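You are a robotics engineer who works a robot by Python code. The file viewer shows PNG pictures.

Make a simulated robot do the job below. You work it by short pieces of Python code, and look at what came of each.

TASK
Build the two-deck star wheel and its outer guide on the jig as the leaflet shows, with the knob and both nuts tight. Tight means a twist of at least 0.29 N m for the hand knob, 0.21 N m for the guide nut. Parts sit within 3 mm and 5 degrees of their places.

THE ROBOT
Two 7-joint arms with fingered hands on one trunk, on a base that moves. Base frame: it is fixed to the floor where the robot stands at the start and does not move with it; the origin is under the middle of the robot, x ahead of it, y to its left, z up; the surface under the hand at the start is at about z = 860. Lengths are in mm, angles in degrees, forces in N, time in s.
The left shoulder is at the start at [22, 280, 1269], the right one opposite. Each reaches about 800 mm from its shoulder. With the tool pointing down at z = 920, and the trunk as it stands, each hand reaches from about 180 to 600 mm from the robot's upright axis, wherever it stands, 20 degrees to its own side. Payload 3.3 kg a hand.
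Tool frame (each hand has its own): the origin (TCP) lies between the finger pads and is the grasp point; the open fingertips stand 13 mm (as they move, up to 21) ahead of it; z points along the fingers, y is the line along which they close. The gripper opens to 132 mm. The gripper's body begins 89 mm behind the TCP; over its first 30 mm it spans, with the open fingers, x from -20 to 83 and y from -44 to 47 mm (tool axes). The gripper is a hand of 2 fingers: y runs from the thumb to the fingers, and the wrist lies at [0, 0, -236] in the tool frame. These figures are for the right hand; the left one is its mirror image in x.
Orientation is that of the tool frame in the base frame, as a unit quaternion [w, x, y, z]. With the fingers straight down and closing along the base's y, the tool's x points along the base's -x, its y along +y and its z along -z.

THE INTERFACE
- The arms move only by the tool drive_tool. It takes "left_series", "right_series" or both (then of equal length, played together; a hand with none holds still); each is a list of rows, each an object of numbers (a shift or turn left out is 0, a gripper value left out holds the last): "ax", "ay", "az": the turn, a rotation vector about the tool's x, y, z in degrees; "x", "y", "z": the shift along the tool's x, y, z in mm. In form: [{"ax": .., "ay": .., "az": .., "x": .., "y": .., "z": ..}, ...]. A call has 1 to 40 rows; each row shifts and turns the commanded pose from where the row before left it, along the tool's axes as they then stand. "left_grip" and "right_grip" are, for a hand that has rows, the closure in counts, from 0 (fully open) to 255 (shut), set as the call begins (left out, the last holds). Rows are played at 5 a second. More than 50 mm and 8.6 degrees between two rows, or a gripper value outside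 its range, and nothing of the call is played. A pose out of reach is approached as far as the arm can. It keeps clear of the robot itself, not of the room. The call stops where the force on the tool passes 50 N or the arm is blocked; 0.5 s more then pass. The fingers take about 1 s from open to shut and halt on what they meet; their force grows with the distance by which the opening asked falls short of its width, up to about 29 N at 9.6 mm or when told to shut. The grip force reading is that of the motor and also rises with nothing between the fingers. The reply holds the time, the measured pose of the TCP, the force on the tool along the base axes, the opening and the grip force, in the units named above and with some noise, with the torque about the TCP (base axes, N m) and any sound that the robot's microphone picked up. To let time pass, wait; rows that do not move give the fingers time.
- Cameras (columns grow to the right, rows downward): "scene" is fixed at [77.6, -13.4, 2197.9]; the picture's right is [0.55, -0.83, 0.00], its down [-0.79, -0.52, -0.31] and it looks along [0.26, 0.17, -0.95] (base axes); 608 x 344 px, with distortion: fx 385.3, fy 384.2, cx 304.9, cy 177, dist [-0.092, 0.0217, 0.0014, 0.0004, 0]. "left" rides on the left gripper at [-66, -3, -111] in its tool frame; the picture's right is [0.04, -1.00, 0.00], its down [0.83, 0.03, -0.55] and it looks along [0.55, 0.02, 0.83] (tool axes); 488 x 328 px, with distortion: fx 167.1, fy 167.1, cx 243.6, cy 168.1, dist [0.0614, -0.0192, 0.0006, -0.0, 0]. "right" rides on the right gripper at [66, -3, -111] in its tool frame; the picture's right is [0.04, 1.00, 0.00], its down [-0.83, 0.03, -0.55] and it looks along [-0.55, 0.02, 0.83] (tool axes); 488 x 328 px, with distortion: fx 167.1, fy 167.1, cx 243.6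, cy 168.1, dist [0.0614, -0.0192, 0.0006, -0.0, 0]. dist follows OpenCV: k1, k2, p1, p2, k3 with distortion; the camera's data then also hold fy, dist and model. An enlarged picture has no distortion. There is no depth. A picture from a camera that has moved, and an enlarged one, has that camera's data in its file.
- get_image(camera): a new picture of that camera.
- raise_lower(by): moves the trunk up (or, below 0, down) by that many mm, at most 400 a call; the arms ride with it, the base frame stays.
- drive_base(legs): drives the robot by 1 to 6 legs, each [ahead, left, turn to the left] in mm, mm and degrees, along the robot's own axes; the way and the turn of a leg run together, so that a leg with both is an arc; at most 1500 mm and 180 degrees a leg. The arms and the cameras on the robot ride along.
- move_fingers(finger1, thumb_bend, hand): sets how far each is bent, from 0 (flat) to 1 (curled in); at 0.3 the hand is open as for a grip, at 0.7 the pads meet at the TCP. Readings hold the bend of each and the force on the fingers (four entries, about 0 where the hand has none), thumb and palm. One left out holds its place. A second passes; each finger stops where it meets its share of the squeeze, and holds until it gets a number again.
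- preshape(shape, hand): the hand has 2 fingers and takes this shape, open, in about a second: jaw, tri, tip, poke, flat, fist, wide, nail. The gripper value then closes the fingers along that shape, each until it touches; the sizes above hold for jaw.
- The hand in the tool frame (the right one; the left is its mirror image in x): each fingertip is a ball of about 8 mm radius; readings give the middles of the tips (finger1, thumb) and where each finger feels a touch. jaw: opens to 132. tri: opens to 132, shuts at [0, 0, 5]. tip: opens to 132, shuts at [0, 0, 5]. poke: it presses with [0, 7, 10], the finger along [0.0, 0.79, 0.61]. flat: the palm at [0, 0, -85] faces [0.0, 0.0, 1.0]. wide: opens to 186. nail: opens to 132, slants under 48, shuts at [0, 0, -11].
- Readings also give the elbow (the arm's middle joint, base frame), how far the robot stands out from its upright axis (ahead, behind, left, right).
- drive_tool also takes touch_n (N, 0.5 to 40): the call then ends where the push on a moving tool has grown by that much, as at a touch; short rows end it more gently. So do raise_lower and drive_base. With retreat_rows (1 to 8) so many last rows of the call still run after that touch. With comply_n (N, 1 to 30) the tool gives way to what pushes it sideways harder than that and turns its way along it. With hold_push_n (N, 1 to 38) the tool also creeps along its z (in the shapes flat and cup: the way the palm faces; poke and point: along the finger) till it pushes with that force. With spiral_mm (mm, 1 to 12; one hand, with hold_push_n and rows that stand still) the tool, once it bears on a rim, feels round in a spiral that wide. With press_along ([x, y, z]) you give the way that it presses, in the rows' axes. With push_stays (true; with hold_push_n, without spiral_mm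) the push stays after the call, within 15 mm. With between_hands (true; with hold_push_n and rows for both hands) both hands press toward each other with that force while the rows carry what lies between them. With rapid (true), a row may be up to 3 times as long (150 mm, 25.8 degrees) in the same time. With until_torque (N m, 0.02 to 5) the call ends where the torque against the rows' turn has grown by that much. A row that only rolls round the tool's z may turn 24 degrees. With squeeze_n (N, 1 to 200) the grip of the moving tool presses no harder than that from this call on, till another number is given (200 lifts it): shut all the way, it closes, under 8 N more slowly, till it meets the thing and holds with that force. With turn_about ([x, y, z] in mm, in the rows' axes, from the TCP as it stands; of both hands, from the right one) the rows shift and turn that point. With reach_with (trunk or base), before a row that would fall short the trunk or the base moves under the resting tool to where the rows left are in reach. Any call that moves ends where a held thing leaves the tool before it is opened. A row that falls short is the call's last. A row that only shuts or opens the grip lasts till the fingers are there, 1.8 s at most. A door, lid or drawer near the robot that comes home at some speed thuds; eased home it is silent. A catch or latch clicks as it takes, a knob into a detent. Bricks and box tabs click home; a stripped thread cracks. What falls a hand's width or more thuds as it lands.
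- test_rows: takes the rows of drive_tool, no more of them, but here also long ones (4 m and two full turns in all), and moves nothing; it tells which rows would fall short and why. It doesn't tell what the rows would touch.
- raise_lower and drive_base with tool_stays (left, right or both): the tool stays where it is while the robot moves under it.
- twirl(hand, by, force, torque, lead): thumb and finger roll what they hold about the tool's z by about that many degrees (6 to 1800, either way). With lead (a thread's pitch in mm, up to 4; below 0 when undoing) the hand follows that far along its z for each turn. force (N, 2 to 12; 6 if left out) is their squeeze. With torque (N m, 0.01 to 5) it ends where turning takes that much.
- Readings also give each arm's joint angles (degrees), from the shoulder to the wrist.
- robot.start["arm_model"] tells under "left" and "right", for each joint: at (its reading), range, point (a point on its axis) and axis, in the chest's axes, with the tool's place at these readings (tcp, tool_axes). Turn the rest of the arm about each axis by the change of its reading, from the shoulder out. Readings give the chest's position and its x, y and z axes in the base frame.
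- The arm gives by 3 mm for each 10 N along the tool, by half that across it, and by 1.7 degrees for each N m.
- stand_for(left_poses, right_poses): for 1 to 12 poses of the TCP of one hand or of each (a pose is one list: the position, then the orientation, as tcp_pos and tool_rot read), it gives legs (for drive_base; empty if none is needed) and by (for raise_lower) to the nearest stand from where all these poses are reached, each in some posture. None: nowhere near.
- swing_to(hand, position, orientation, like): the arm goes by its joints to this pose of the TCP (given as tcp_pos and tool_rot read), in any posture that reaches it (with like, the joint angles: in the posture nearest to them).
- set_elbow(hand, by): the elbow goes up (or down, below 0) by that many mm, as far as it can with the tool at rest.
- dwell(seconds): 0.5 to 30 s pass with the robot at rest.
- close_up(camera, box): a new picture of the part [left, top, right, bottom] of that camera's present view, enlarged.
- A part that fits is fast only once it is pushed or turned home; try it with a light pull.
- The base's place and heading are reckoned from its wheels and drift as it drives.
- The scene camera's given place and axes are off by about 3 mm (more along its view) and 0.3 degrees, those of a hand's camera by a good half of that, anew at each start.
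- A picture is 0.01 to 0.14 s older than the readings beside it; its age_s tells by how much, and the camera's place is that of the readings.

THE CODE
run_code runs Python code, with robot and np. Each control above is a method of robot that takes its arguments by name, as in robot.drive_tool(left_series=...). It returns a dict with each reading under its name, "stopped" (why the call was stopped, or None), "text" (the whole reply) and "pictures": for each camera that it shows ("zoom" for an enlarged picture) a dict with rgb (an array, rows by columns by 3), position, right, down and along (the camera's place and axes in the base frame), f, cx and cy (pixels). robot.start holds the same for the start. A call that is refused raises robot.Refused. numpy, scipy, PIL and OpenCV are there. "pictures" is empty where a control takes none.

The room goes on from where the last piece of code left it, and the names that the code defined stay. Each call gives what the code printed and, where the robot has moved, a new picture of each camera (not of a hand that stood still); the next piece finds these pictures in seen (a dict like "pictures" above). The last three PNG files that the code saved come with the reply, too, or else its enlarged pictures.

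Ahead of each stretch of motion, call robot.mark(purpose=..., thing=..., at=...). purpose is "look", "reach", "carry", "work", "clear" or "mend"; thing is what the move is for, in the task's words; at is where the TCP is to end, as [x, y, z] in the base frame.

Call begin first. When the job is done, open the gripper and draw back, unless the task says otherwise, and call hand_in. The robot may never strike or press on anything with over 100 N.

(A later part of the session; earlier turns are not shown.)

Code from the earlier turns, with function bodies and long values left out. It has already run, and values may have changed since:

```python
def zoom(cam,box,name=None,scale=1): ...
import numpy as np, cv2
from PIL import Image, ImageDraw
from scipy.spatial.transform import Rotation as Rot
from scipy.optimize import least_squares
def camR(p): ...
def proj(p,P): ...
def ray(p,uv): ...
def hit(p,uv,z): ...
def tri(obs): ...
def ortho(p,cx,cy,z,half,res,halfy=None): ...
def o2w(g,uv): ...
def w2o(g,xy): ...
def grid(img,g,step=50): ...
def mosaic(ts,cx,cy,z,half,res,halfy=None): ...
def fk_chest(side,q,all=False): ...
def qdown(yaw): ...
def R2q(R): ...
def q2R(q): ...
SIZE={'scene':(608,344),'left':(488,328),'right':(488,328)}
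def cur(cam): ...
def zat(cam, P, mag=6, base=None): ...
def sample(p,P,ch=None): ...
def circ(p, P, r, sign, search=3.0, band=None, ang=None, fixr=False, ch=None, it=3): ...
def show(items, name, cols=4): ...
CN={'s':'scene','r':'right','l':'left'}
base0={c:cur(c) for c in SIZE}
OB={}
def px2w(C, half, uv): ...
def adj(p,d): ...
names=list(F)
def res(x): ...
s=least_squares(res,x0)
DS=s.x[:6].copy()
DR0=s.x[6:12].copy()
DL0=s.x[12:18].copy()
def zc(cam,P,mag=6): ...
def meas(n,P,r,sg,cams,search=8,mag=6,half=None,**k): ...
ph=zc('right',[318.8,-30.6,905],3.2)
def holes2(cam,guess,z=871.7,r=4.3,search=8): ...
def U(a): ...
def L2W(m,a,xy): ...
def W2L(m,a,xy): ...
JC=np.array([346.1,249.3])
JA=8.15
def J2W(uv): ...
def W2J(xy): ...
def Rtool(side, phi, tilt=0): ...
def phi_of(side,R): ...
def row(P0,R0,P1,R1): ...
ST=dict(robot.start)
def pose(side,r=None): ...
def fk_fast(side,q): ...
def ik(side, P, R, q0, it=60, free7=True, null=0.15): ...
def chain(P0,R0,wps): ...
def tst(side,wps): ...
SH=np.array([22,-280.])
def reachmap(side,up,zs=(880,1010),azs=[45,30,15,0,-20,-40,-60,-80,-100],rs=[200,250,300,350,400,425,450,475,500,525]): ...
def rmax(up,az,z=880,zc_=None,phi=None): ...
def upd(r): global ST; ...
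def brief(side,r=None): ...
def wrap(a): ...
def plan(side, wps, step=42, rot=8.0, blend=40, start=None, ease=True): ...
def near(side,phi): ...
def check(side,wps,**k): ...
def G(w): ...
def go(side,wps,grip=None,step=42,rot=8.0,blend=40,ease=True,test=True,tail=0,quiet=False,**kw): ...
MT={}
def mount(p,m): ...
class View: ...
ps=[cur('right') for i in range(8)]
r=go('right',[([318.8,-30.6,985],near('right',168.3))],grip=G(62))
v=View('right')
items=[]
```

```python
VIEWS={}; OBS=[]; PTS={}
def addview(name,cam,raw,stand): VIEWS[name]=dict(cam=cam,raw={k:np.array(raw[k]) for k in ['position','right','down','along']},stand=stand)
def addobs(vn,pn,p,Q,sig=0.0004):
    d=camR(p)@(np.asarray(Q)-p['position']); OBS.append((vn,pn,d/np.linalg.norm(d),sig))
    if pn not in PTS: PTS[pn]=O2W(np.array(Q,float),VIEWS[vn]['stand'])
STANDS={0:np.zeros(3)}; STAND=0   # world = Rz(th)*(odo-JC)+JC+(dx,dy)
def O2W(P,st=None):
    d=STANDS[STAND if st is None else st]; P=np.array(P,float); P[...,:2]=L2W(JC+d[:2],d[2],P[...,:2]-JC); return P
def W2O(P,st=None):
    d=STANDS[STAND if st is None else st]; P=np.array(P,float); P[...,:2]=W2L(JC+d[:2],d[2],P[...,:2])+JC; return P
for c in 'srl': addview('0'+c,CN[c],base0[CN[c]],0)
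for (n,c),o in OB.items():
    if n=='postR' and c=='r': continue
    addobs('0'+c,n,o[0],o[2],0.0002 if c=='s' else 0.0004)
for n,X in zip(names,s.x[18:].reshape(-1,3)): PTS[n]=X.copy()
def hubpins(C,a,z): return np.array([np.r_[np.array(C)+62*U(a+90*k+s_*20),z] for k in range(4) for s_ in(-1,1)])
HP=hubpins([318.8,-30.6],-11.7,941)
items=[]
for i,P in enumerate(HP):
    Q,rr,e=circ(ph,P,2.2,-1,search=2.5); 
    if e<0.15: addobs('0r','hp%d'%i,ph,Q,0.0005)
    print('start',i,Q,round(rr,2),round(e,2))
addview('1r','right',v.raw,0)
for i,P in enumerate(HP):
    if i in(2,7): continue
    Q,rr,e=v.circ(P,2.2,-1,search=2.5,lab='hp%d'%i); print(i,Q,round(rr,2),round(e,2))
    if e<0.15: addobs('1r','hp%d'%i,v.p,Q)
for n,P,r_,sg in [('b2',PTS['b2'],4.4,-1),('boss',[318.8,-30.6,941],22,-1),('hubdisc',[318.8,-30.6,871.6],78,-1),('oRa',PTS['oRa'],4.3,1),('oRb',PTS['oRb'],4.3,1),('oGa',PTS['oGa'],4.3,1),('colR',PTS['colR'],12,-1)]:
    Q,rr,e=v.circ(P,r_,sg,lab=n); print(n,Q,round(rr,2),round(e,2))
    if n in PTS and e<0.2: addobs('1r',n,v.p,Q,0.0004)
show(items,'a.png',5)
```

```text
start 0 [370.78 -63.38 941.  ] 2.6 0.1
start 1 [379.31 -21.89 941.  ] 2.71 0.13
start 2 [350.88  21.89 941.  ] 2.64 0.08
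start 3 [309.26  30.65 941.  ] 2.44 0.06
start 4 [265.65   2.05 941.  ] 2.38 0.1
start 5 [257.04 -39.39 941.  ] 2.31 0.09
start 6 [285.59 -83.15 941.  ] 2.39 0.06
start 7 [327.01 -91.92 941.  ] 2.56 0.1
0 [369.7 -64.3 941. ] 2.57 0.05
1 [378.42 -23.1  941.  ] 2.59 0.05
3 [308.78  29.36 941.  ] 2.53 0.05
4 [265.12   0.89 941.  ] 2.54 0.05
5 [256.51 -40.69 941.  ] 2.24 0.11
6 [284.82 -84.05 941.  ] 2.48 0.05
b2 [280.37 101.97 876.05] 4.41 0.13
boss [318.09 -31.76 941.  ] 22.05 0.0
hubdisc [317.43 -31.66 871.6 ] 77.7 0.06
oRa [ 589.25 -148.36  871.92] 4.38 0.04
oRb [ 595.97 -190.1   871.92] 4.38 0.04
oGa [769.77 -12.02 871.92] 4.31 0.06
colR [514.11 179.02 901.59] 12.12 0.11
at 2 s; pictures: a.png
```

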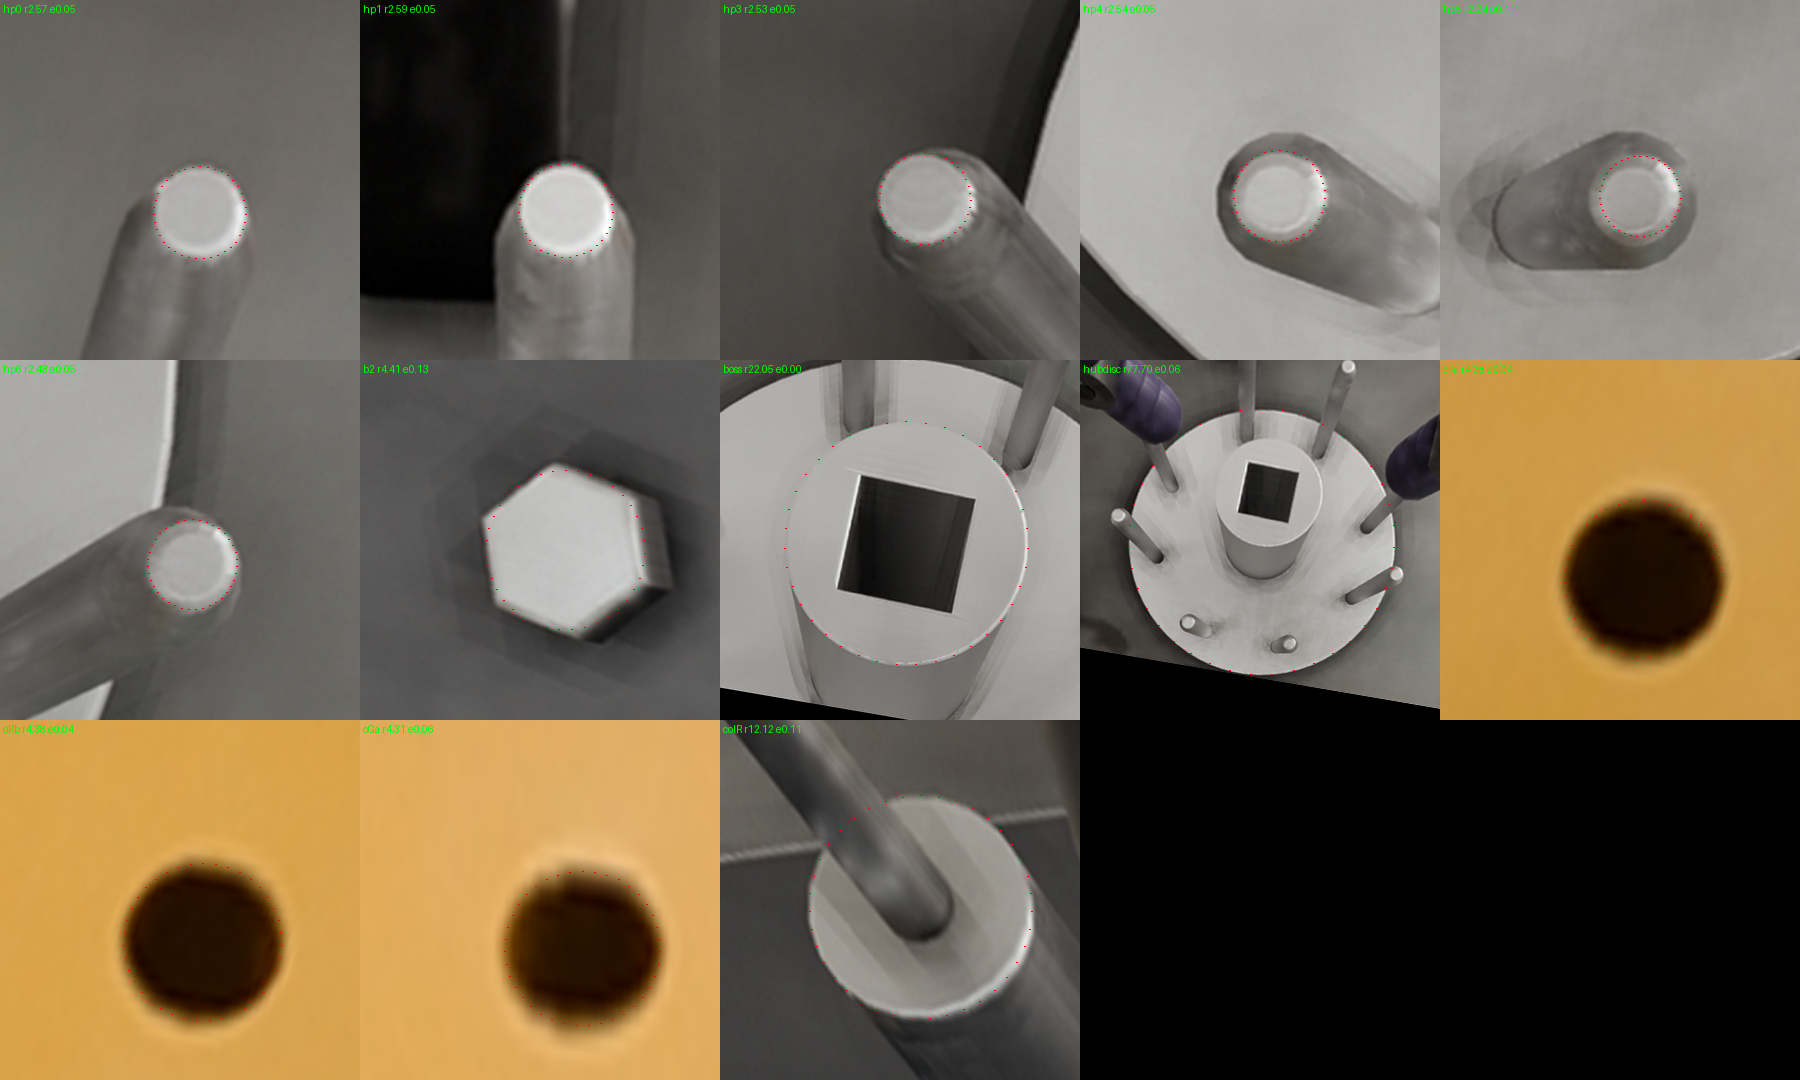

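```python
SAMEZ=[]; SAMEXY=[('stud','flange'),('postR','colR')]
def bundle(verbose=True,sigp=0.5,siga=0.08):
    global DS
    vn=list(VIEWS); pn=[p for p in PTS if sum(o[1]==p for o in OBS)>=1]; sn=[k for k in STANDS if k!=0]
    vi={n:i for i,n in enumerate(vn)}; pi={n:i for i,n in enumerate(pn)}
    ov=np.array([vi[o[0]] for o in OBS]); op=np.array([pi[o[1]] for o in OBS]); od=np.array([o[2] for o in OBS]); osg=np.array([o[3] for o in OBS])
    nv=len(vn); P0=np.array([PTS[p] for p in pn])
    groups=[[pi[p] for p in pn if p[0] in 'wo' and p[:2]!='oo'],[pi[p] for p in pn if p in('b1','b2','b3','b4')],[pi[p] for p in pn if p[:2]=='hp'],[pi[p] for p in pn if p[:2]=='jp'],[pi[p] for p in pn if p[:3]=='col']]
    def unpack(x): return x[:6],{'right':x[6:12],'left':x[12:18]},x[18:18+6*nv].reshape(-1,6),x[18+6*nv:18+6*nv+3*len(sn)].reshape(-1,3),x[18+6*nv+3*len(sn):].reshape(-1,3)
    def res(x):
        ds,mt,dv,sd,X=unpack(x); C=np.zeros((nv,3)); RR=np.zeros((nv,3,3))
        for i,n in enumerate(vn):
            V=VIEWS[n]; p=adj(V['raw'],ds) if V['cam']=='scene' else adj(mount(V['raw'],mt[V['cam']]),dv[i])
            c=p['position'].copy(); R=camR(p)
            if V['stand']!=0 and V['cam']!='scene':
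                d=sd[sn.index(V['stand'])]; c[:2]=L2W(JC+d[:2],d[2],c[:2]-JC); R=R@Rot.from_euler('z',d[2],degrees=True).as_matrix().T
            C[i]=c; RR[i]=R
        d=np.einsum('nij,nj->ni',RR[ov],X[op]-C[ov]); d/=np.linalg.norm(d,axis=1,keepdims=True)
        e=(d-od)/osg[:,None]; n_=np.linalg.norm(e,axis=1,keepdims=True); e=e/np.sqrt(np.maximum(n_/2,1))
        r=[e.ravel(),ds/[3,3,6,.3,.3,.3],mt['right']/[2,2,2,.2,.2,.2],mt['left']/[2,2,2,.2,.2,.2],(dv/[sigp,sigp,sigp,siga,siga,siga]).ravel(),(sd/[50,50,3]).ravel(),((X-P0)/30).ravel()]
        for g_ in groups:
            if g_: r.append((X[g_,2]-X[g_,2].mean())/0.1)
        for a,b in SAMEXY:
            if a in pi and b in pi: r.append((X[pi[a]]-X[pi[b]])[:2]/0.1)
        return np.concatenate(r)
    x0=np.r_[DS,MT['right'],MT['left'],np.array([VIEWS[n].get('dv',np.zeros(6)) for n in vn]).ravel(),np.array([STANDS[k] for k in sn]).ravel(),P0.ravel()]
    so=least_squares(res,x0,max_nfev=12); ds,mt,dv,sd,X=unpack(so.x)
    DS=ds.copy(); MT.update({k:w.copy() for k,w in mt.items()})
    for k,d in zip(sn,sd): STANDS[k]=d.copy()
    for p,x in zip(pn,X): PTS[p]=x.copy()
    for n,d in zip(vn,dv): VIEWS[n]['dv']=d.copy()
    if verbose:
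        cov=np.sqrt(np.diag(np.linalg.inv(so.jac.T@so.jac)))
        print('cost',round(so.cost,1),len(OBS),'DS',DS,'\nright',MT['right'],cov[6:12],'\nleft',MT['left'],cov[12:18],'\nstands',STANDS)
        for n,d in zip(vn,dv):
            if VIEWS[n]['cam']!='scene': print('  ',n,d)
        e=np.linalg.norm(so.fun[:3*len(OBS)].reshape(-1,3),axis=1); print('bad',[(o[0],o[1],round(x,1)) for o,x in zip(OBS,e) if x>2.2])
bundle()
HPm=np.array([PTS['hp%d'%i] for i in range(8)]); print(HPm.mean(0),np.linalg.norm(HPm-HPm.mean(0),axis=1),PTS['oRa'],PTS['stud'],PTS['flange'])
```

```text
cost 9.1 52 DS [-0.74 -0.44  2.64 -0.08 -0.22 -0.05] 
right [ 0.15  0.77  2.02 -0.11 -0.05  0.15] [1.32 1.35 1.37 0.08 0.09 0.11] 
left [-0.34  2.76  0.64 -0.18  0.04  0.11] [1.52 1.43 1.4  0.11 0.11 0.12] 
stands {0: array([0., 0., 0.])}
   0r [ 0.01 -0.38 -0.12 -0.01  0.03 -0.07]
   0l [-0.16  0.03  0.06 -0.01  0.03 -0.01]
   1r [ 0.18  0.37  0.04  0.   -0.05  0.05]
bad []
[317.35 -30.93 940.61] [61.85 61.84 61.91 62.01 61.95 61.84 61.86 62.  ] [ 590.79 -147.79  871.24] [345.49 249.21 997.36] [345.46 249.19 890.83]
at 2 s; pictures: none, as the robot has not moved
```

```python
r=go('right',[([317.2,-31.3,931],near('right',168.2))],step=25)
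v=View('right'); items=[]
addview('2r','right',v.raw,0)
for i in [0,1,3,4,5,6]:
    Q,rr,e=v.circ(PTS['hp%d'%i],2.5,-1,search=2.5,lab='hp%d'%i); print(i,Q,round(rr,2),round(e,2))
    if e<0.15: addobs('2r','hp%d'%i,v.p,Q,0.0006)
Q,rr,e=v.circ([317.3,-31,940.7],22,-1,lab='boss'); print(Q,rr,e)
show(items,'a.png',4)
```

```text
t3.6 right [318.4 -31.9 928.5] phi 168.18 tilt [-0.48 -0.18] F [0.0, 0.3, -0.3] T [0.0, 0.03, 0.03] w 61.7 g 0.0 
    J [104.0, -7.5, -115.0, 96.8, -62.0, 10.4, 115.8] tips [[0.7, 38.6, 4.5], [-0.5, -39.2, 5.0]] stop: None {}
0 [369.49 -63.7  940.6 ] 2.57 0.05
1 [378.34 -22.42 940.62] 2.61 0.08
3 [308.73  30.18 940.61] 2.49 0.0
4 [265.     1.68 940.61] 2.53 0.05
5 [256.21 -39.77 940.61] 2.18 0.15
6 [284.51 -83.09 940.61] 2.45 0.01
[318.14 -31.03 940.7 ] 22.174724970148453 0.0018721355810544793
at 4 s; pictures: scene, right, a.png
```

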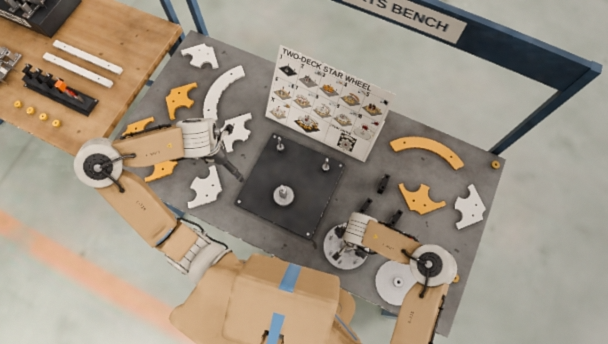

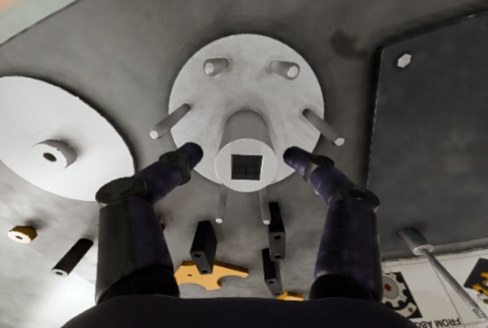

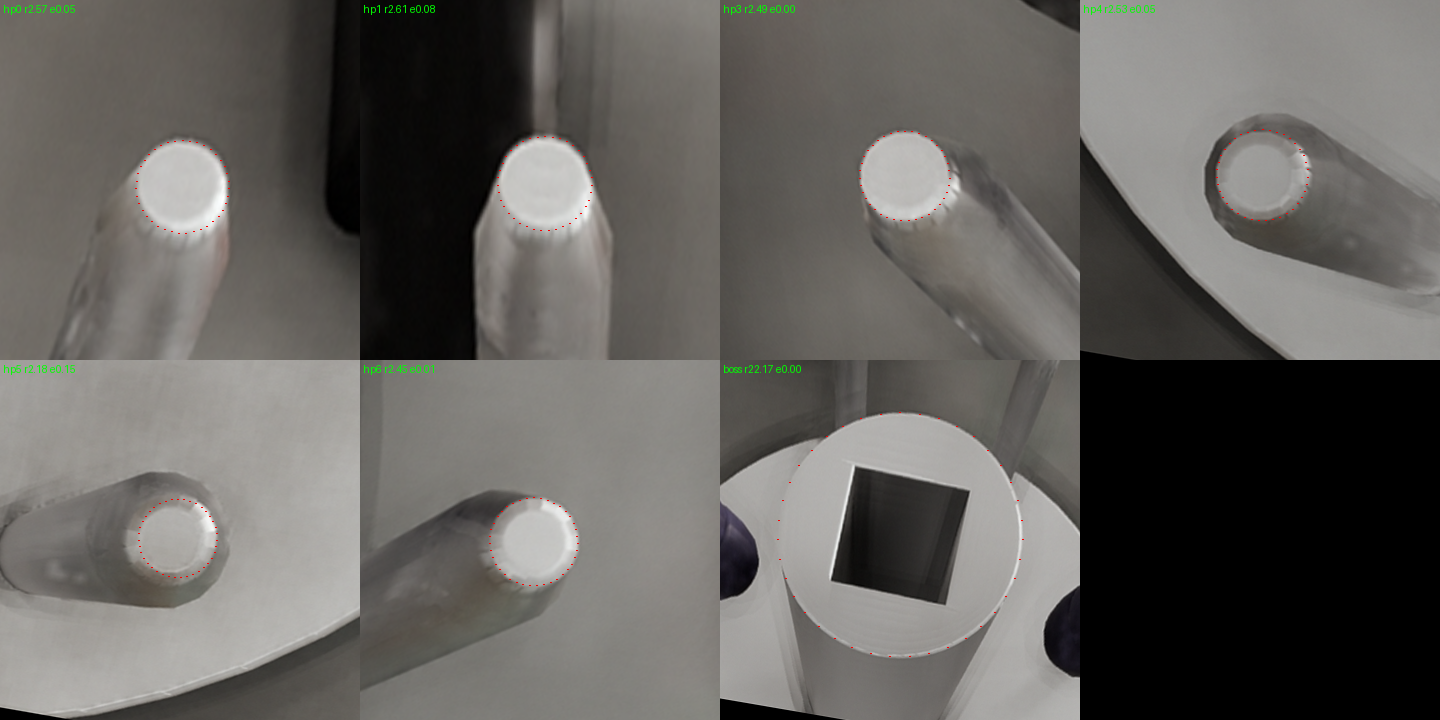

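```python
P,R=pose('right'); d=R.T@np.array([-1.2,1.0,0])
r=upd(robot.drive_tool(right_series=[dict(x=float(d[0]),y=float(d[1]),z=float(d[2]))]+[dict(x=0.)]*4,right_grip=255)); brief('right')
print(r['text'])
```

```text
t5.1 right [317.1 -30.7 928.9] phi 168.18 tilt [-0.37 -0.19] F [-1.2, -0.8, -0.6] T [0.01, 0.0, 0.04] w 37.7 g 29.2 
    J [104.0, -7.8, -114.9, 96.7, -62.1, 10.4, 115.9] tips [[0.6, 26.6, 4.1], [0.4, -25.9, 3.9]] stop: None {}
t: 5.1
left_tcp_pos: [269.1, 409.7, 1124.1]
left_tool_rot: [-0.001, 0.0, 1.0, -0.002]
left_force: [-0.4, -0.1, 1.1]
left_mean force: [0.1, 0.07, 0.24]
left_torque: [-0.01, -0.03, -0.01]
left_gripper_width: 131.8
left_grip_force: 0.2
left_shape: jaw
left_bend: [0.3, 0.3]
left_finger forces: [0.0, 0.0, 0.0, 0.1, 0.1, 0.1]
left_fingertips: [[-0.2, 73.4, 4.8], [0.2, -75.6, 6.1]]
left_joint angles: [-5.6, 131.3, 17.9, 128.2, -67.6, 36.4, -125.3]
left_elbow: [68.3, 491.9, 1462.5]
right_tcp_pos: [317.1, -30.7, 928.9]
right_tool_rot: [-0.003, 0.103, 0.995, -0.002]
right_force: [-1.2, -0.8, -0.6]
right_mean force: [-0.25, -0.25, -0.05]
right_torque: [0.01, 0.0, 0.04]
right_gripper_width: 37.7
right_grip_force: 29.2
right_shape: jaw
right_bend: [0.59, 0.59]
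right_finger forces: [24.4, 0.1, 0.0, 0.1, 26.2, 0.0]
right_fingertips: [[0.6, 26.6, 4.1], [0.4, -25.9, 3.9]]
right_touch: [[0.7, 22.5, 5.7], [0.2, -21.0, 4.3]]
right_joint angles: [104.0, -7.8, -114.9, 96.7, -62.1, 10.4, 115.9]
right_elbow: [303.8, -212.8, 1322.2]
right joints allow a turn about the tool's z of: [60.0, -120.0]
trunk travel left (down, up): [-550.0, 211.0]
robot x, y, heading: [0.4, -1.2, 0.1]
stands out: [367.0, 280.0, 572.0, 337.0]
chest position: [5.3, 1.3, 1267.7]
chest axes: [[0.9999, -0.0001, -0.0134], [0.0, 1.0, -0.0017], [0.0134, 0.0017, 0.9999]]
at 5 s; pictures: scene, right
```

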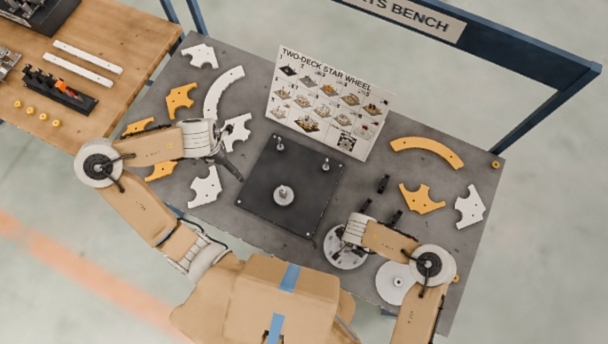

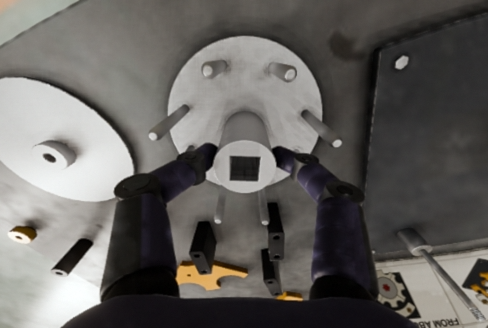

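```python
robot.mark(purpose='carry',thing='hub',at=[346,249,959])
r=upd(robot.raise_lower(by=120)); brief('right'); print(r['chest position'],r['chest axes'],r['trunk travel left (down, up)'])
v=View('right'); 
z=zoom('right',[120,0,370,200],'a.png',1.5)
```

```text
t7.1 right [ 317.2  -29.4 1048.5] phi 168.06 tilt [-0.48 -0.18] F [0.2, 0.3, -7.6] T [0.02, -0.02, 0.0] w 37.7 g 29.0 
    J [88.9, -4.4, -96.6, 91.5, -83.5, -1.1, 107.8] tips [[0.6, 26.6, 4.1], [0.4, -25.9, 3.9]] stop: None {}
[3.9, 2.8, 1388.9] [[1.0, 0.0, -0.0048], [0.0, 1.0, -0.0018], [0.0048, 0.0018, 1.0]] [-670.0, 91.0]
at 7 s; pictures: scene, right, left, a.png
```

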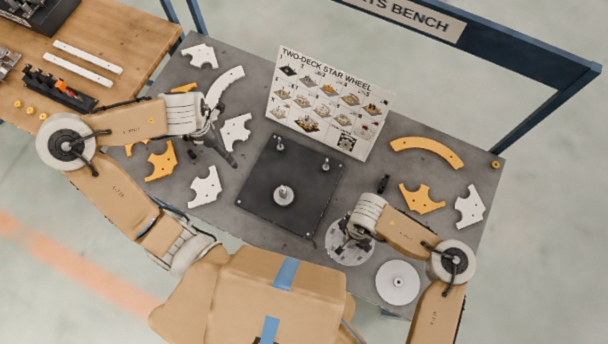

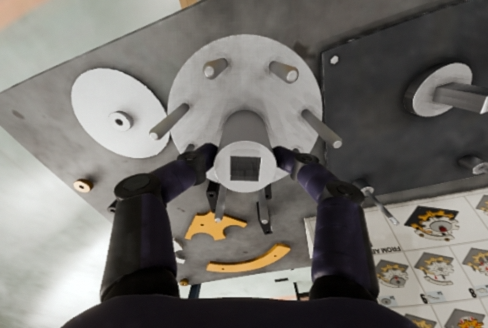

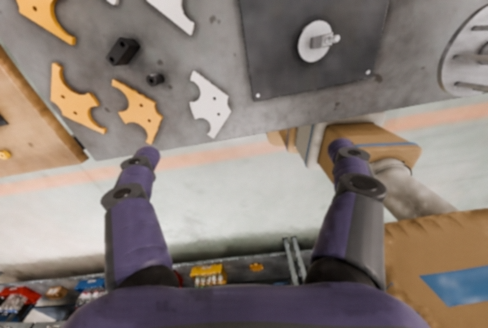

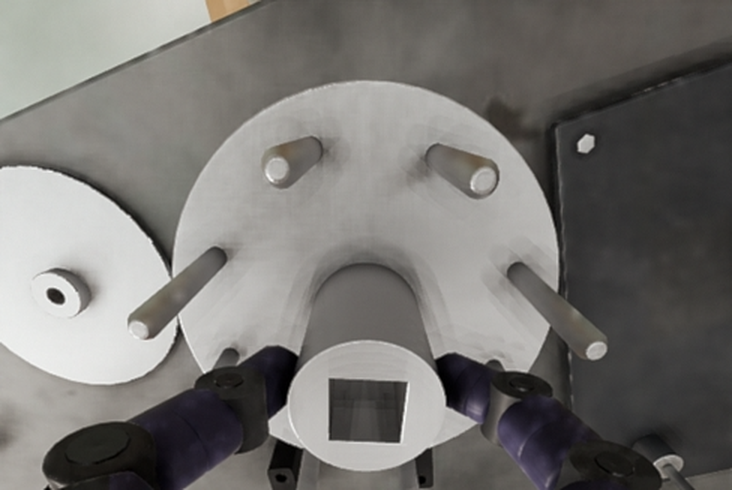

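```python
def standJ():
    x,y,h=ST['robot x, y, heading']; w=O2W([x,y,0.])[:2]; return np.r_[W2J(w),h+STANDS[STAND][2]-JA]
def leg_to(u,v_,psi,frm=None):
    s0=standJ() if frm is None else frm; d=W2L(np.array(s0[:2]),s0[2],np.array([u,v_],float)); th=np.radians(psi-s0[2])
    if abs(th)>1e-4: d=np.linalg.solve(np.array([[np.sin(th),-(1-np.cos(th))],[1-np.cos(th),np.sin(th)]])/th,d)
    return [float(d[0]),float(d[1]),float(np.degrees(th))]
def drive(*stands):
    global STAND
    legs=[]; f=None
    for s_ in stands: legs.append(leg_to(*s_,frm=f)); f=s_
    print('legs',np.array(legs)); r=upd(robot.drive_base(legs=legs))
    k=max(STANDS)+1; STANDS[k]=STANDS[STAND].copy(); STAND=k
    print('stand',standJ(),r['stopped'],'t',r['t'],r['stands out'],[l for l in r['text'].split('\n') if not l.startswith(('left','right','t:','trunk','chest','stands'))]); return r
print(standJ())
r=drive((-390,-198,42)); brief('right')
```

```text
[-377.72 -198.96   -8.05]
legs [[-11.84   4.65  50.05]]
stand [-382.71 -197.14    4.85] stopped in leg 1: the held thing left the tool; the commanded pose is now the measured one t 9.6 [363.0, 290.0, 555.0, 333.0] ['robot x, y, heading: [-4.8, -0.1, 13.0]', 'stopped in leg 1: the held thing left the tool; the commanded pose is now the measured one']
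t9.6 right [ 313.3   44.1 1051.1] phi -178.74 tilt [-0.11 -0.46] F [0.4, 0.6, -0.8] T [-0.02, 0.03, 0.0] w 0.1 g 28.4 
    J [89.3, -4.5, -96.5, 91.3, -83.8, -0.9, 107.7] tips [[0.1, 5.3, 4.0], [-0.5, -4.9, 2.9]] stop: stopped in leg 1: the held thing left the tool; the commanded pose is now the measured one {}
at 10 s; pictures: scene, right, left
```

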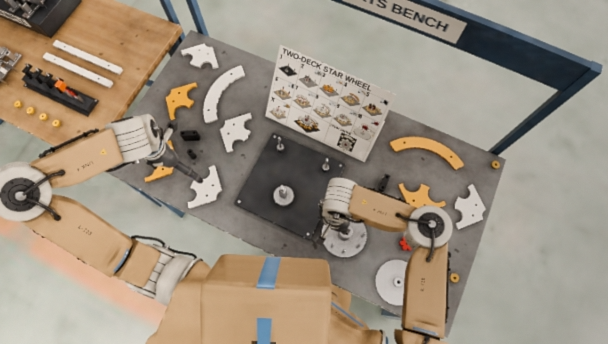

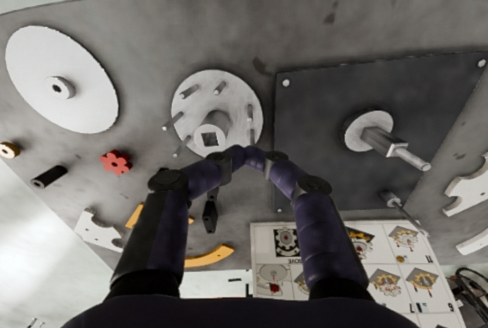

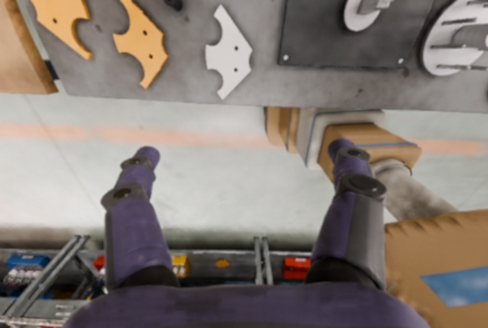

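```python
print(r['text'])
vprev=v; zprev=v.fix(z); Pp,Rp=pose('right',v.st)
# hub pose in the tool frame, in the picture taken after the lift
items=[]
Qs=[]
for i in [3,4,5,6]:
    P=PTS['hp%d'%i]+[0,1.3,119.6]; Q,rr,e=circ(zprev,P,2.5,-1,search=6); Qs.append(Q); print(i,Q-P,rr,e); items.append((zprev,P,12,[(Q,rr)],''))
Q,rr,e=circ(zprev,[317.3,-29.7,1060.3],22,-1,search=6); print('boss',Q,rr,e,'in tool',Rp.T@(Q-Pp)); items.append((zprev,Q,35,[(Q,rr)],''))
Q,rr,e=circ(zprev,[317.3,-29.7,991.0],78,-1,search=8); print('disc',Q,rr,e,'in tool',Rp.T@(Q-Pp)); items.append((zprev,Q,95,[(Q,rr)],''))
show(items,'a.png',3)
v=View('right'); Image.fromarray(v.z([340,-10,900],2.2)['rgb']).resize((976,656)).save('b.png')
sv=View('scene'); p=sv.z([400,-50,880],3); img,ok,g=ortho(p,400,-50,871,200,0.4,250); grid(img,g).save('c.png')
```

```text
t: 9.6
left_tcp_pos: [165.8, 461.0, 1243.3]
left_tool_rot: [0.0, -0.114, 0.994, -0.001]
left_force: [0.1, 0.3, 0.4]
left_torque: [0.01, 0.01, 0.02]
left_gripper_width: 131.8
left_grip_force: 0.1
left_shape: jaw
left_bend: [0.3, 0.3]
left_finger forces: [0.0, 0.0, 0.1, 0.0, 0.1, 0.1]
left_fingertips: [[-0.2, 73.4, 4.8], [0.2, -75.6, 6.1]]
left_joint angles: [-4.6, 136.5, 11.2, 128.3, -59.5, 36.9, -124.5]
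left_elbow: [-48.2, 478.8, 1603.4]
right_tcp_pos: [313.3, 44.1, 1051.1]
right_tool_rot: [-0.001, -0.011, 1.0, -0.004]
right_force: [0.4, 0.6, -0.8]
right_torque: [-0.02, 0.03, 0.0]
right_gripper_width: 0.1
right_grip_force: 28.4
right_shape: jaw
right_bend: [0.72, 0.72]
right_finger forces: [0.0, 0.1, 0.1, 0.0, 0.0, 0.0]
right_fingertips: [[0.1, 5.3, 4.0], [-0.5, -4.9, 2.9]]
right_joint angles: [89.3, -4.5, -96.5, 91.3, -83.8, -0.9, 107.7]
right_elbow: [349.7, -152.2, 1381.0]
trunk travel left (down, up): [-671.0, 90.0]
robot x, y, heading: [-4.8, -0.1, 13.0]
stands out: [363.0, 290.0, 555.0, 333.0]
chest position: [1.1, 4.0, 1389.1]
chest axes: [[0.9738, 0.2272, -0.004], [-0.2272, 0.9738, -0.0022], [0.0034, 0.003, 1.0]]
stopped in leg 1: the held thing left the tool; the commanded pose is now the measured one
3 [1.98 0.62 0.  ] 2.5595494130717023 0.04811201995472936
4 [1.83 1.19 0.  ] 2.4791769994464388 0.09387469052790309
5 [1.43 1.22 0.  ] 2.373246952697155 0.1164601839011925
6 [4.14 6.49 0.  ] 2.113582206100392 0.1467530268756816
boss [ 319.27  -29.21 1060.3 ] 22.094609214530365 0.1597429919695621 in tool [ -1.9    0.56 -11.82]
disc [317.37 -28.78 991.  ] 77.93987981241301 0.10508808016847127 in tool [-0.48  0.92 57.49]
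at 11 s; pictures: a.png, b.png, c.png
```

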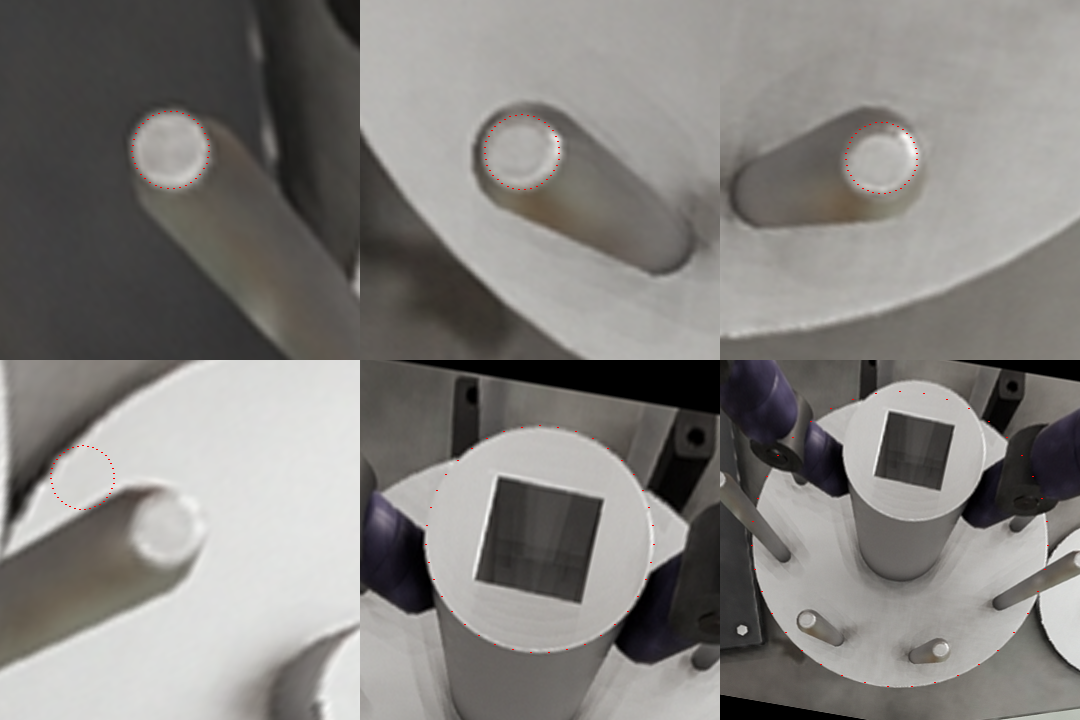

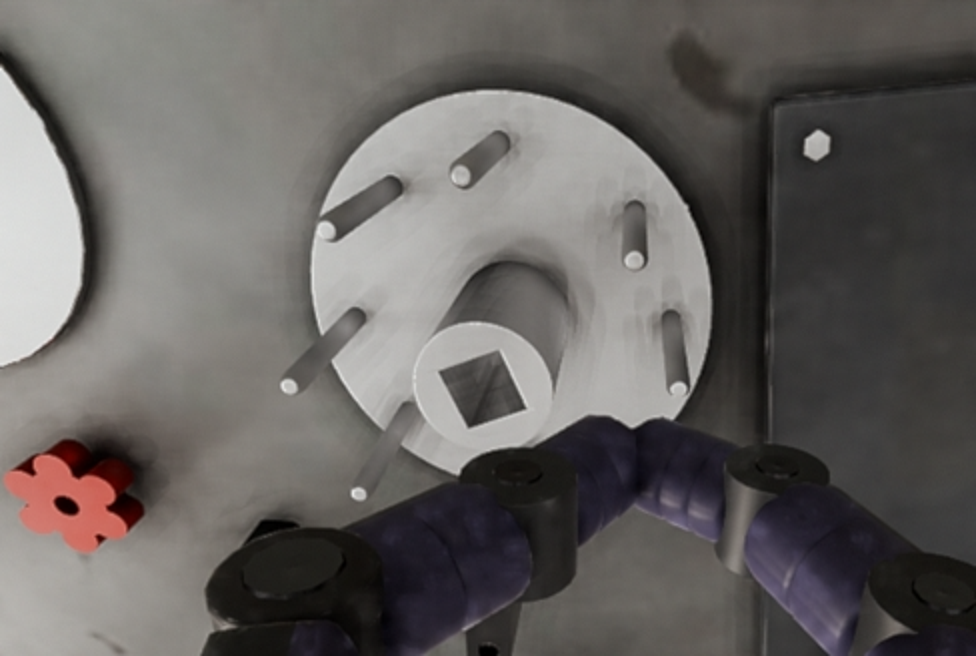

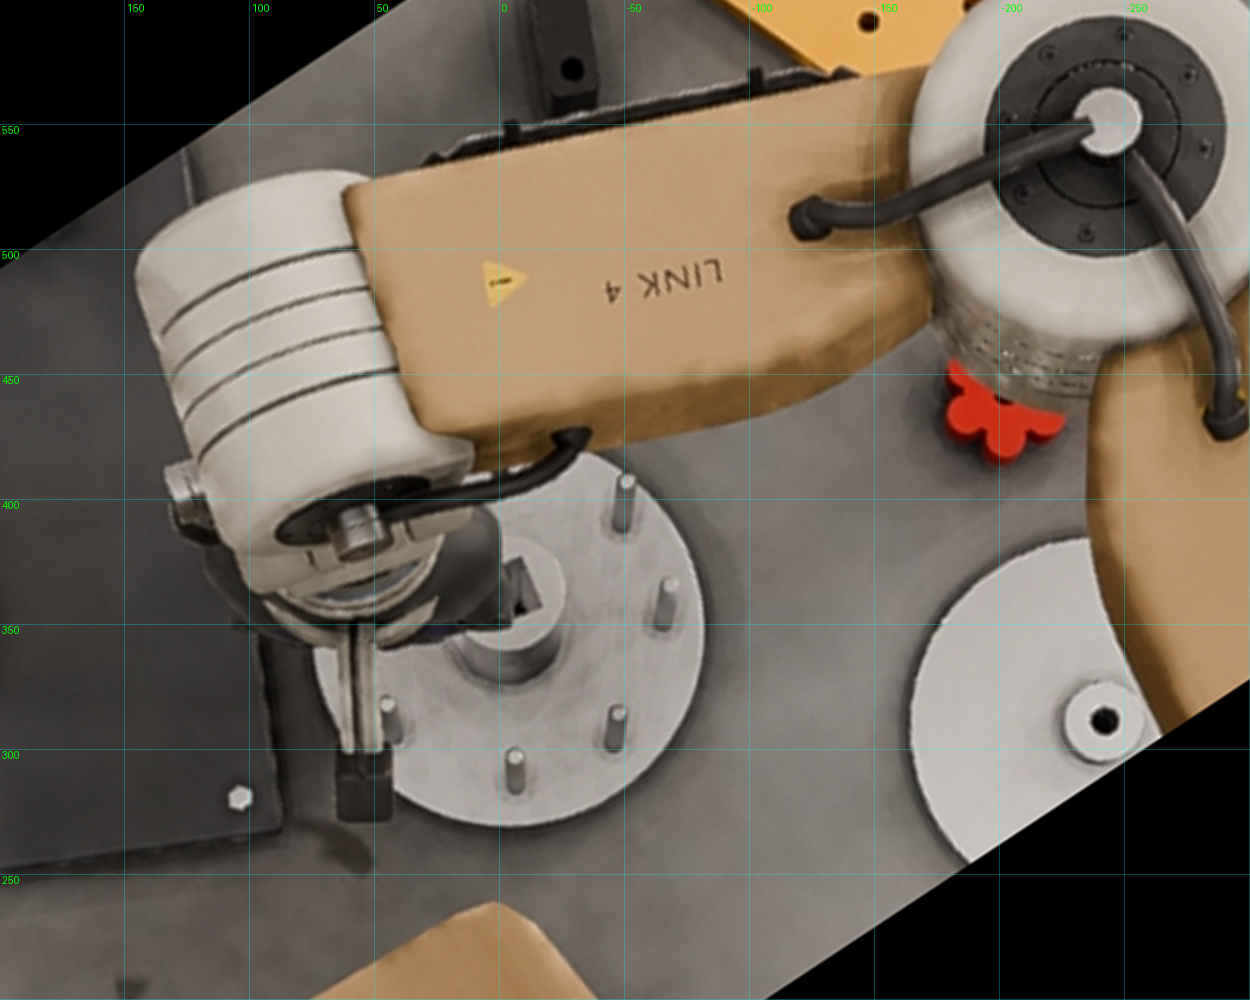

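```python
def fit_rigid(model,obs,w=None):
    # 2D rigid fit: returns origin, angle, residuals
    model=np.asarray(model,float)[:,:2]; obs=np.asarray(obs,float)[:,:2]; mm,mo=model.mean(0),obs.mean(0); A=model-mm; B=obs-mo
    a=np.degrees(np.arctan2((A[:,0]*B[:,1]-A[:,1]*B[:,0]).sum(),(A*B).sum())); o=mo-L2W(np.zeros(2),a,mm)
    return o,a,obs-L2W(o,a,model)
PINS=hubpins([0,0],0,0)
def pnp(cam,model,Q,P0,a0,tilt=True,sigt=3.0,R0=None):
    # model points (n,3), Q points on the measured rays; returns origin, rotation, rms (mm)
    C=cam['position']; D=np.array(Q)-C; D/=np.linalg.norm(D,axis=1,keepdims=True); model=np.array(model,float)
    R0=Rot.from_euler('z',a0,degrees=True).as_matrix() if R0 is None else R0
    def RR(x): return Rot.from_rotvec(np.radians(x[3:6])).as_matrix()@R0
    def f(x):
        X=x[:3]+model@RR(x).T-C; return np.r_[np.cross(X,D).ravel()/0.05,x[3:5]/(sigt if tilt else 1e-3)]
    so=least_squares(f,np.r_[P0,0,0,0],loss='soft_l1',f_scale=2); R=RR(so.x)
    return so.x[:3],R,np.linalg.norm(so.fun[:-2].reshape(-1,3),axis=1)*0.05
def yaw(R): return np.degrees(np.arctan2(R[1,0],R[0,0]))
def tiltof(R): return np.degrees(R[:2,2])
def see_pins(v,C,a,z,idx=range(8),search=2.5,emax=0.13):
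    out=[]
    for i in idx:
        P=hubpins(C,a,z)[i]
        if not v.sees(P): continue
        Q,rr,e=v.circ(P,2.5,-1,search=search,lab='pin%d'%i)
        if e<emax and 2.1<rr<2.9: out.append((i,Q))
    return [o[0] for o in out],np.array([o[1] for o in out])
v=View('right'); items=[]
Q,rr,e=v.circ([348,-4,941.3],22,-1,search=6,lab='boss'); print(Q,rr,e)
p=v.z([348,-4,941],2.2)
pix=np.array([(460,175),(326,230),(289,386),(359,493),(634,259),(678,388)])/2
W=hit(p,pix,940.7)[:,:2]-Q[:2]; print(np.degrees(np.arctan2(W[:,1],W[:,0])),np.linalg.norm(W,axis=1))
```

```text
[347.13  -2.46 941.3 ] 21.917988205357812 0.006610404591150143
[-173.48 -119.73  -67.45  -34.74  116.9    72.63] [44.81 52.77 72.35 86.86 51.52 66.57]
at 11 s; pictures: 932_zoom.png, 933_zoom.png
```

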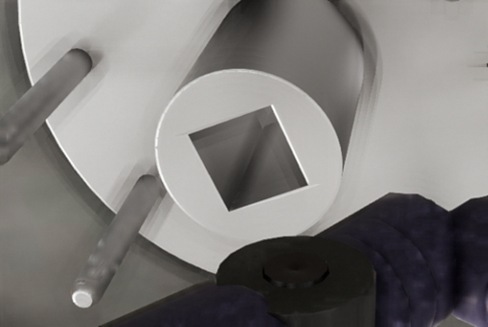

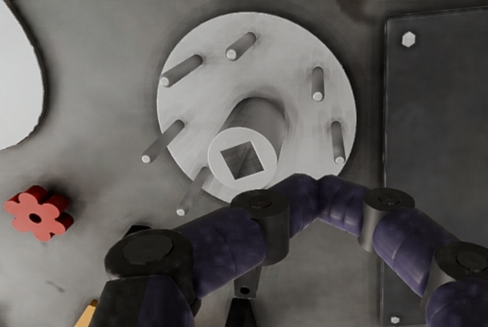

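```python
pix=np.array([(230,55),(164,81),(145,160),(180,212),(317,97),(339,160)])
W=hit(p,pix,940.7)[:,:2]-Q[:2]; an=np.degrees(np.arctan2(W[:,1],W[:,0])); print(an,np.linalg.norm(W,axis=1))
best=min(np.arange(0,90,.1),key=lambda a:sum(min(abs(wrap(t-(a+90*k+s_*20))) for k in range(4) for s_ in(-1,1)) for t in an)); print(best)
items=[]; idx,Qp=see_pins(v,Q[:2],best,940.7); print(idx)
o,R,e=pnp(v.p,PINS[idx],Qp,[*Q[:2],940.7],best,tilt=False); print(o,yaw(R),e)
HUB=(o,yaw(R))
PTS['colL']=np.array([488.5,361.3,901]); 
pS=adj(zat('scene',PTS['colL'],6,adj(base0['scene'],DS)),DS); Qc,rr,e=circ(pS,PTS['colL'],12,-1); addobs('0s','colL',pS,Qc,0.0002); PTS['colL']=Qc
PTS['b4']=np.array([520,410.5,875.5]); pS=adj(zat('scene',PTS['b4'],6,adj(base0['scene'],DS)),DS); Qc,rr,e=circ(pS,PTS['b4'],4.4,-1,search=5); print(Qc,rr,e); addobs('0s','b4',pS,Qc,0.0002); PTS['b4']=Qc
FEAT={'b1':(4.4,-1),'b2':(4.4,-1),'b3':(4.4,-1),'b4':(4.4,-1),'colR':(12,-1),'colL':(12,-1),'flange':(35,-1),'stud':(4,-1)}
NV=[2]
def register(v,names,search=4,sig=0.0005):
    NV[0]+=1; vn='%d%s'%(NV[0],v.cam[0]); addview(vn,v.cam,v.raw,STAND); got=[]
    for n in names:
        r_,sg=FEAT.get(n,(2.5,-1) if n[:2]=='jp' else (4.3,1)); P=W2O(PTS[n])
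        if not v.sees(P): continue
        Q,rr,e=v.circ(P,r_,sg,search=min(search,2.5) if n in('stud',) or n[:2]=='jp' else search,lab=n)
        ok=e<(0.2 if n[0]=='b' else 0.13) and abs(rr-r_)<0.08*r_+0.1
        print('  ',n,(Q-P)[:2],round(rr,2),round(e,2),'' if ok else 'rejected')
        if ok: addobs(vn,n,v.p,Q,sig); got.append(n)
    return vn,got
register(v,['b1','b2','b3','b4','colR','colL','flange','stud','wL2a'])
vl=View('left'); register(vl,['b1','b2','flange','wL1a','wL1b','oL1b','oL2a'])
show(items,'a.png',6); bundle()
```

```text
[-176.28 -137.32  -86.68  -47.5   133.52   94.18] [61.77 62.14 62.07 61.06 61.63 61.31]
23.400000000000002
[2, 3, 4, 5, 6, 7]
[347.26  -2.55 939.29] 23.306420858630606 [0.08 0.03 0.09 0.05 0.05 0.06]
[519.94 410.28 875.5 ] 4.415096732444118 0.12296367264889607
   b1 [-2.85 -1.08] 4.5 0.13 
   b2 [-1.2   0.23] 4.35 0.13 
   b3 [-2.35  1.87] 4.45 0.14 
   b4 [-3.65  1.04] 4.67 0.22 rejected
   colR [2.78 0.4 ] 12.65 0.63 rejected
   colL [-3.83  0.63] 12.1 0.14 rejected
   flange [-2.5   0.05] 34.95 0.06 
   stud [-2.87 -0.57] 3.96 0.0 
   wL2a [-4.85 -0.25] 4.41 0.05 
   b1 [-1.    1.43] 4.38 0.12 
   b2 [0.22 2.02] 4.41 0.11 
   flange [-0.56  2.11] 35.01 0.05 
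   wL1a [-1.54  1.34] 4.28 0.01 
   wL1b [-1.36  1.04] 4.23 0.04 
   oL1b [-2.34  1.02] 4.36 0.01 
cost 15.0 71 DS [-0.88  0.04  2.85 -0.11 -0.22 -0.07] 
right [ 0.06  0.94  1.94 -0.09 -0.07  0.14] [1.26 1.32 1.35 0.06 0.08 0.11] 
left [-0.32  2.76  0.88 -0.23  0.07  0.12] [1.44 1.4  1.39 0.1  0.1  0.11] 
stands {0: array([0., 0., 0.]), 1: array([ 1.64, -1.08, -0.3 ])}
   0r [-0.04 -0.39 -0.39 -0.    0.02 -0.09]
   0l [ 0.12  0.09 -0.09  0.01 -0.02 -0.03]
   1r [ 0.13  0.29 -0.3   0.01 -0.06  0.03]
   2r [-0.19  0.01  0.1  -0.05  0.03  0.11]
   3r [ 0.27  0.12  0.52  0.04  0.   -0.07]
   4l [-0.27 -0.12  0.14 -0.04  0.05  0.02]
bad []
at 11 s; pictures: none, as the robot has not moved
```

```python
robot.mark(purpose='mend',thing='hub',at=[347.3,-2.5,912])
r=go('right',[([347.3,-2.5,990],near('right',248.3))],grip=G(62))
v=View('right'); items=[]
vn,got=register(v,['b1','b2','b3','b4','colR','colL','flange','stud','wL2a'],search=5)
idx,Qp=see_pins(v,HUB[0][:2],HUB[1],940); o,R,e=pnp(v.p,PINS[idx],Qp,HUB[0],HUB[1],tilt=False); print(idx,o,yaw(R),e)
show(items,'a.png',6); bundle()
```

```text
t13.1 right [347.8  -3.  989.4] phi -111.60 tilt [0.06 0.32] F [-0.6, 0.4, 0.7] T [0.02, 0.0, -0.02] w 61.9 g 0.1 
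    J [94.1, 0.8, -120.0, 94.1, -59.6, 1.6, 37.5] tips [[-0.3, 39.3, 5.1], [0.4, -39.7, 4.6]] stop: None {}
   b1 [-1.88  2.5 ] 4.11 0.48 rejected
   b2 [ 3.02 -1.57] 4.44 0.41 rejected
   b3 [1.05 1.04] 4.58 0.13 
   b4 [3.01 0.48] 3.24 0.53 rejected
   colR [0.66 0.69] 12.17 0.15 rejected
   colL [1.18 0.4 ] 12.43 0.25 rejected
   flange [0.68 1.87] 35.23 0.11 
   stud [ 0.49 -2.1 ] 4.16 0.2 rejected
   wL2a [1.13 0.72] 4.29 0.11 
[1, 2, 4, 5, 6, 7] [348.17  -1.67 940.21] 23.12884084059093 [0.04 0.03 0.02 0.04 0.05 0.05]
cost 16.2 74 DS [-1.48  0.53  1.92 -0.1  -0.25 -0.06] 
right [ 0.8   0.69  1.77 -0.11 -0.07  0.13] [0.69 1.   1.21 0.06 0.08 0.1 ] 
left [-0.55  3.08  1.04 -0.22  0.07  0.12] [1.18 1.21 1.31 0.09 0.09 0.11] 
stands {0: array([0., 0., 0.]), 1: array([ 1.67, -1.16, -0.28])}
   0r [ 0.07 -0.36 -0.42 -0.    0.02 -0.09]
   0l [ 0.07  0.08 -0.07  0.   -0.02 -0.02]
   1r [ 0.11  0.27 -0.22  0.02 -0.06  0.02]
   2r [-0.21  0.    0.21 -0.05  0.03  0.1 ]
   3r [ 0.28  0.2   0.64  0.04  0.   -0.09]
   4l [-0.25 -0.1   0.13 -0.03  0.05  0.01]
   5r [-0.03 -0.1  -0.28  0.   -0.01  0.04]
bad []
at 13 s; pictures: scene, right
```

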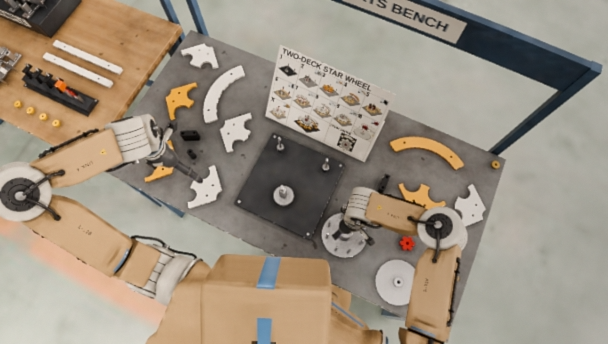

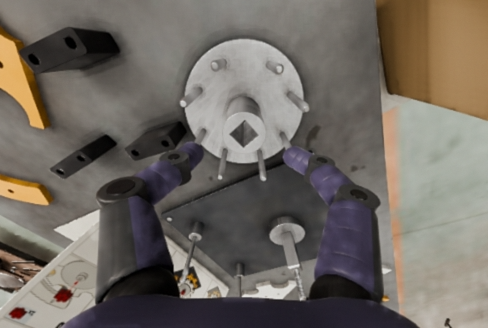

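```python
pa=v.fix(zoom('right',[340,0,488,160],'a.png',2)); vl=View('left'); pb=vl.fix(zoom('left',[250,90,460,230],'b.png',2))
```

```text
at 13 s; pictures: a.png, b.png
```

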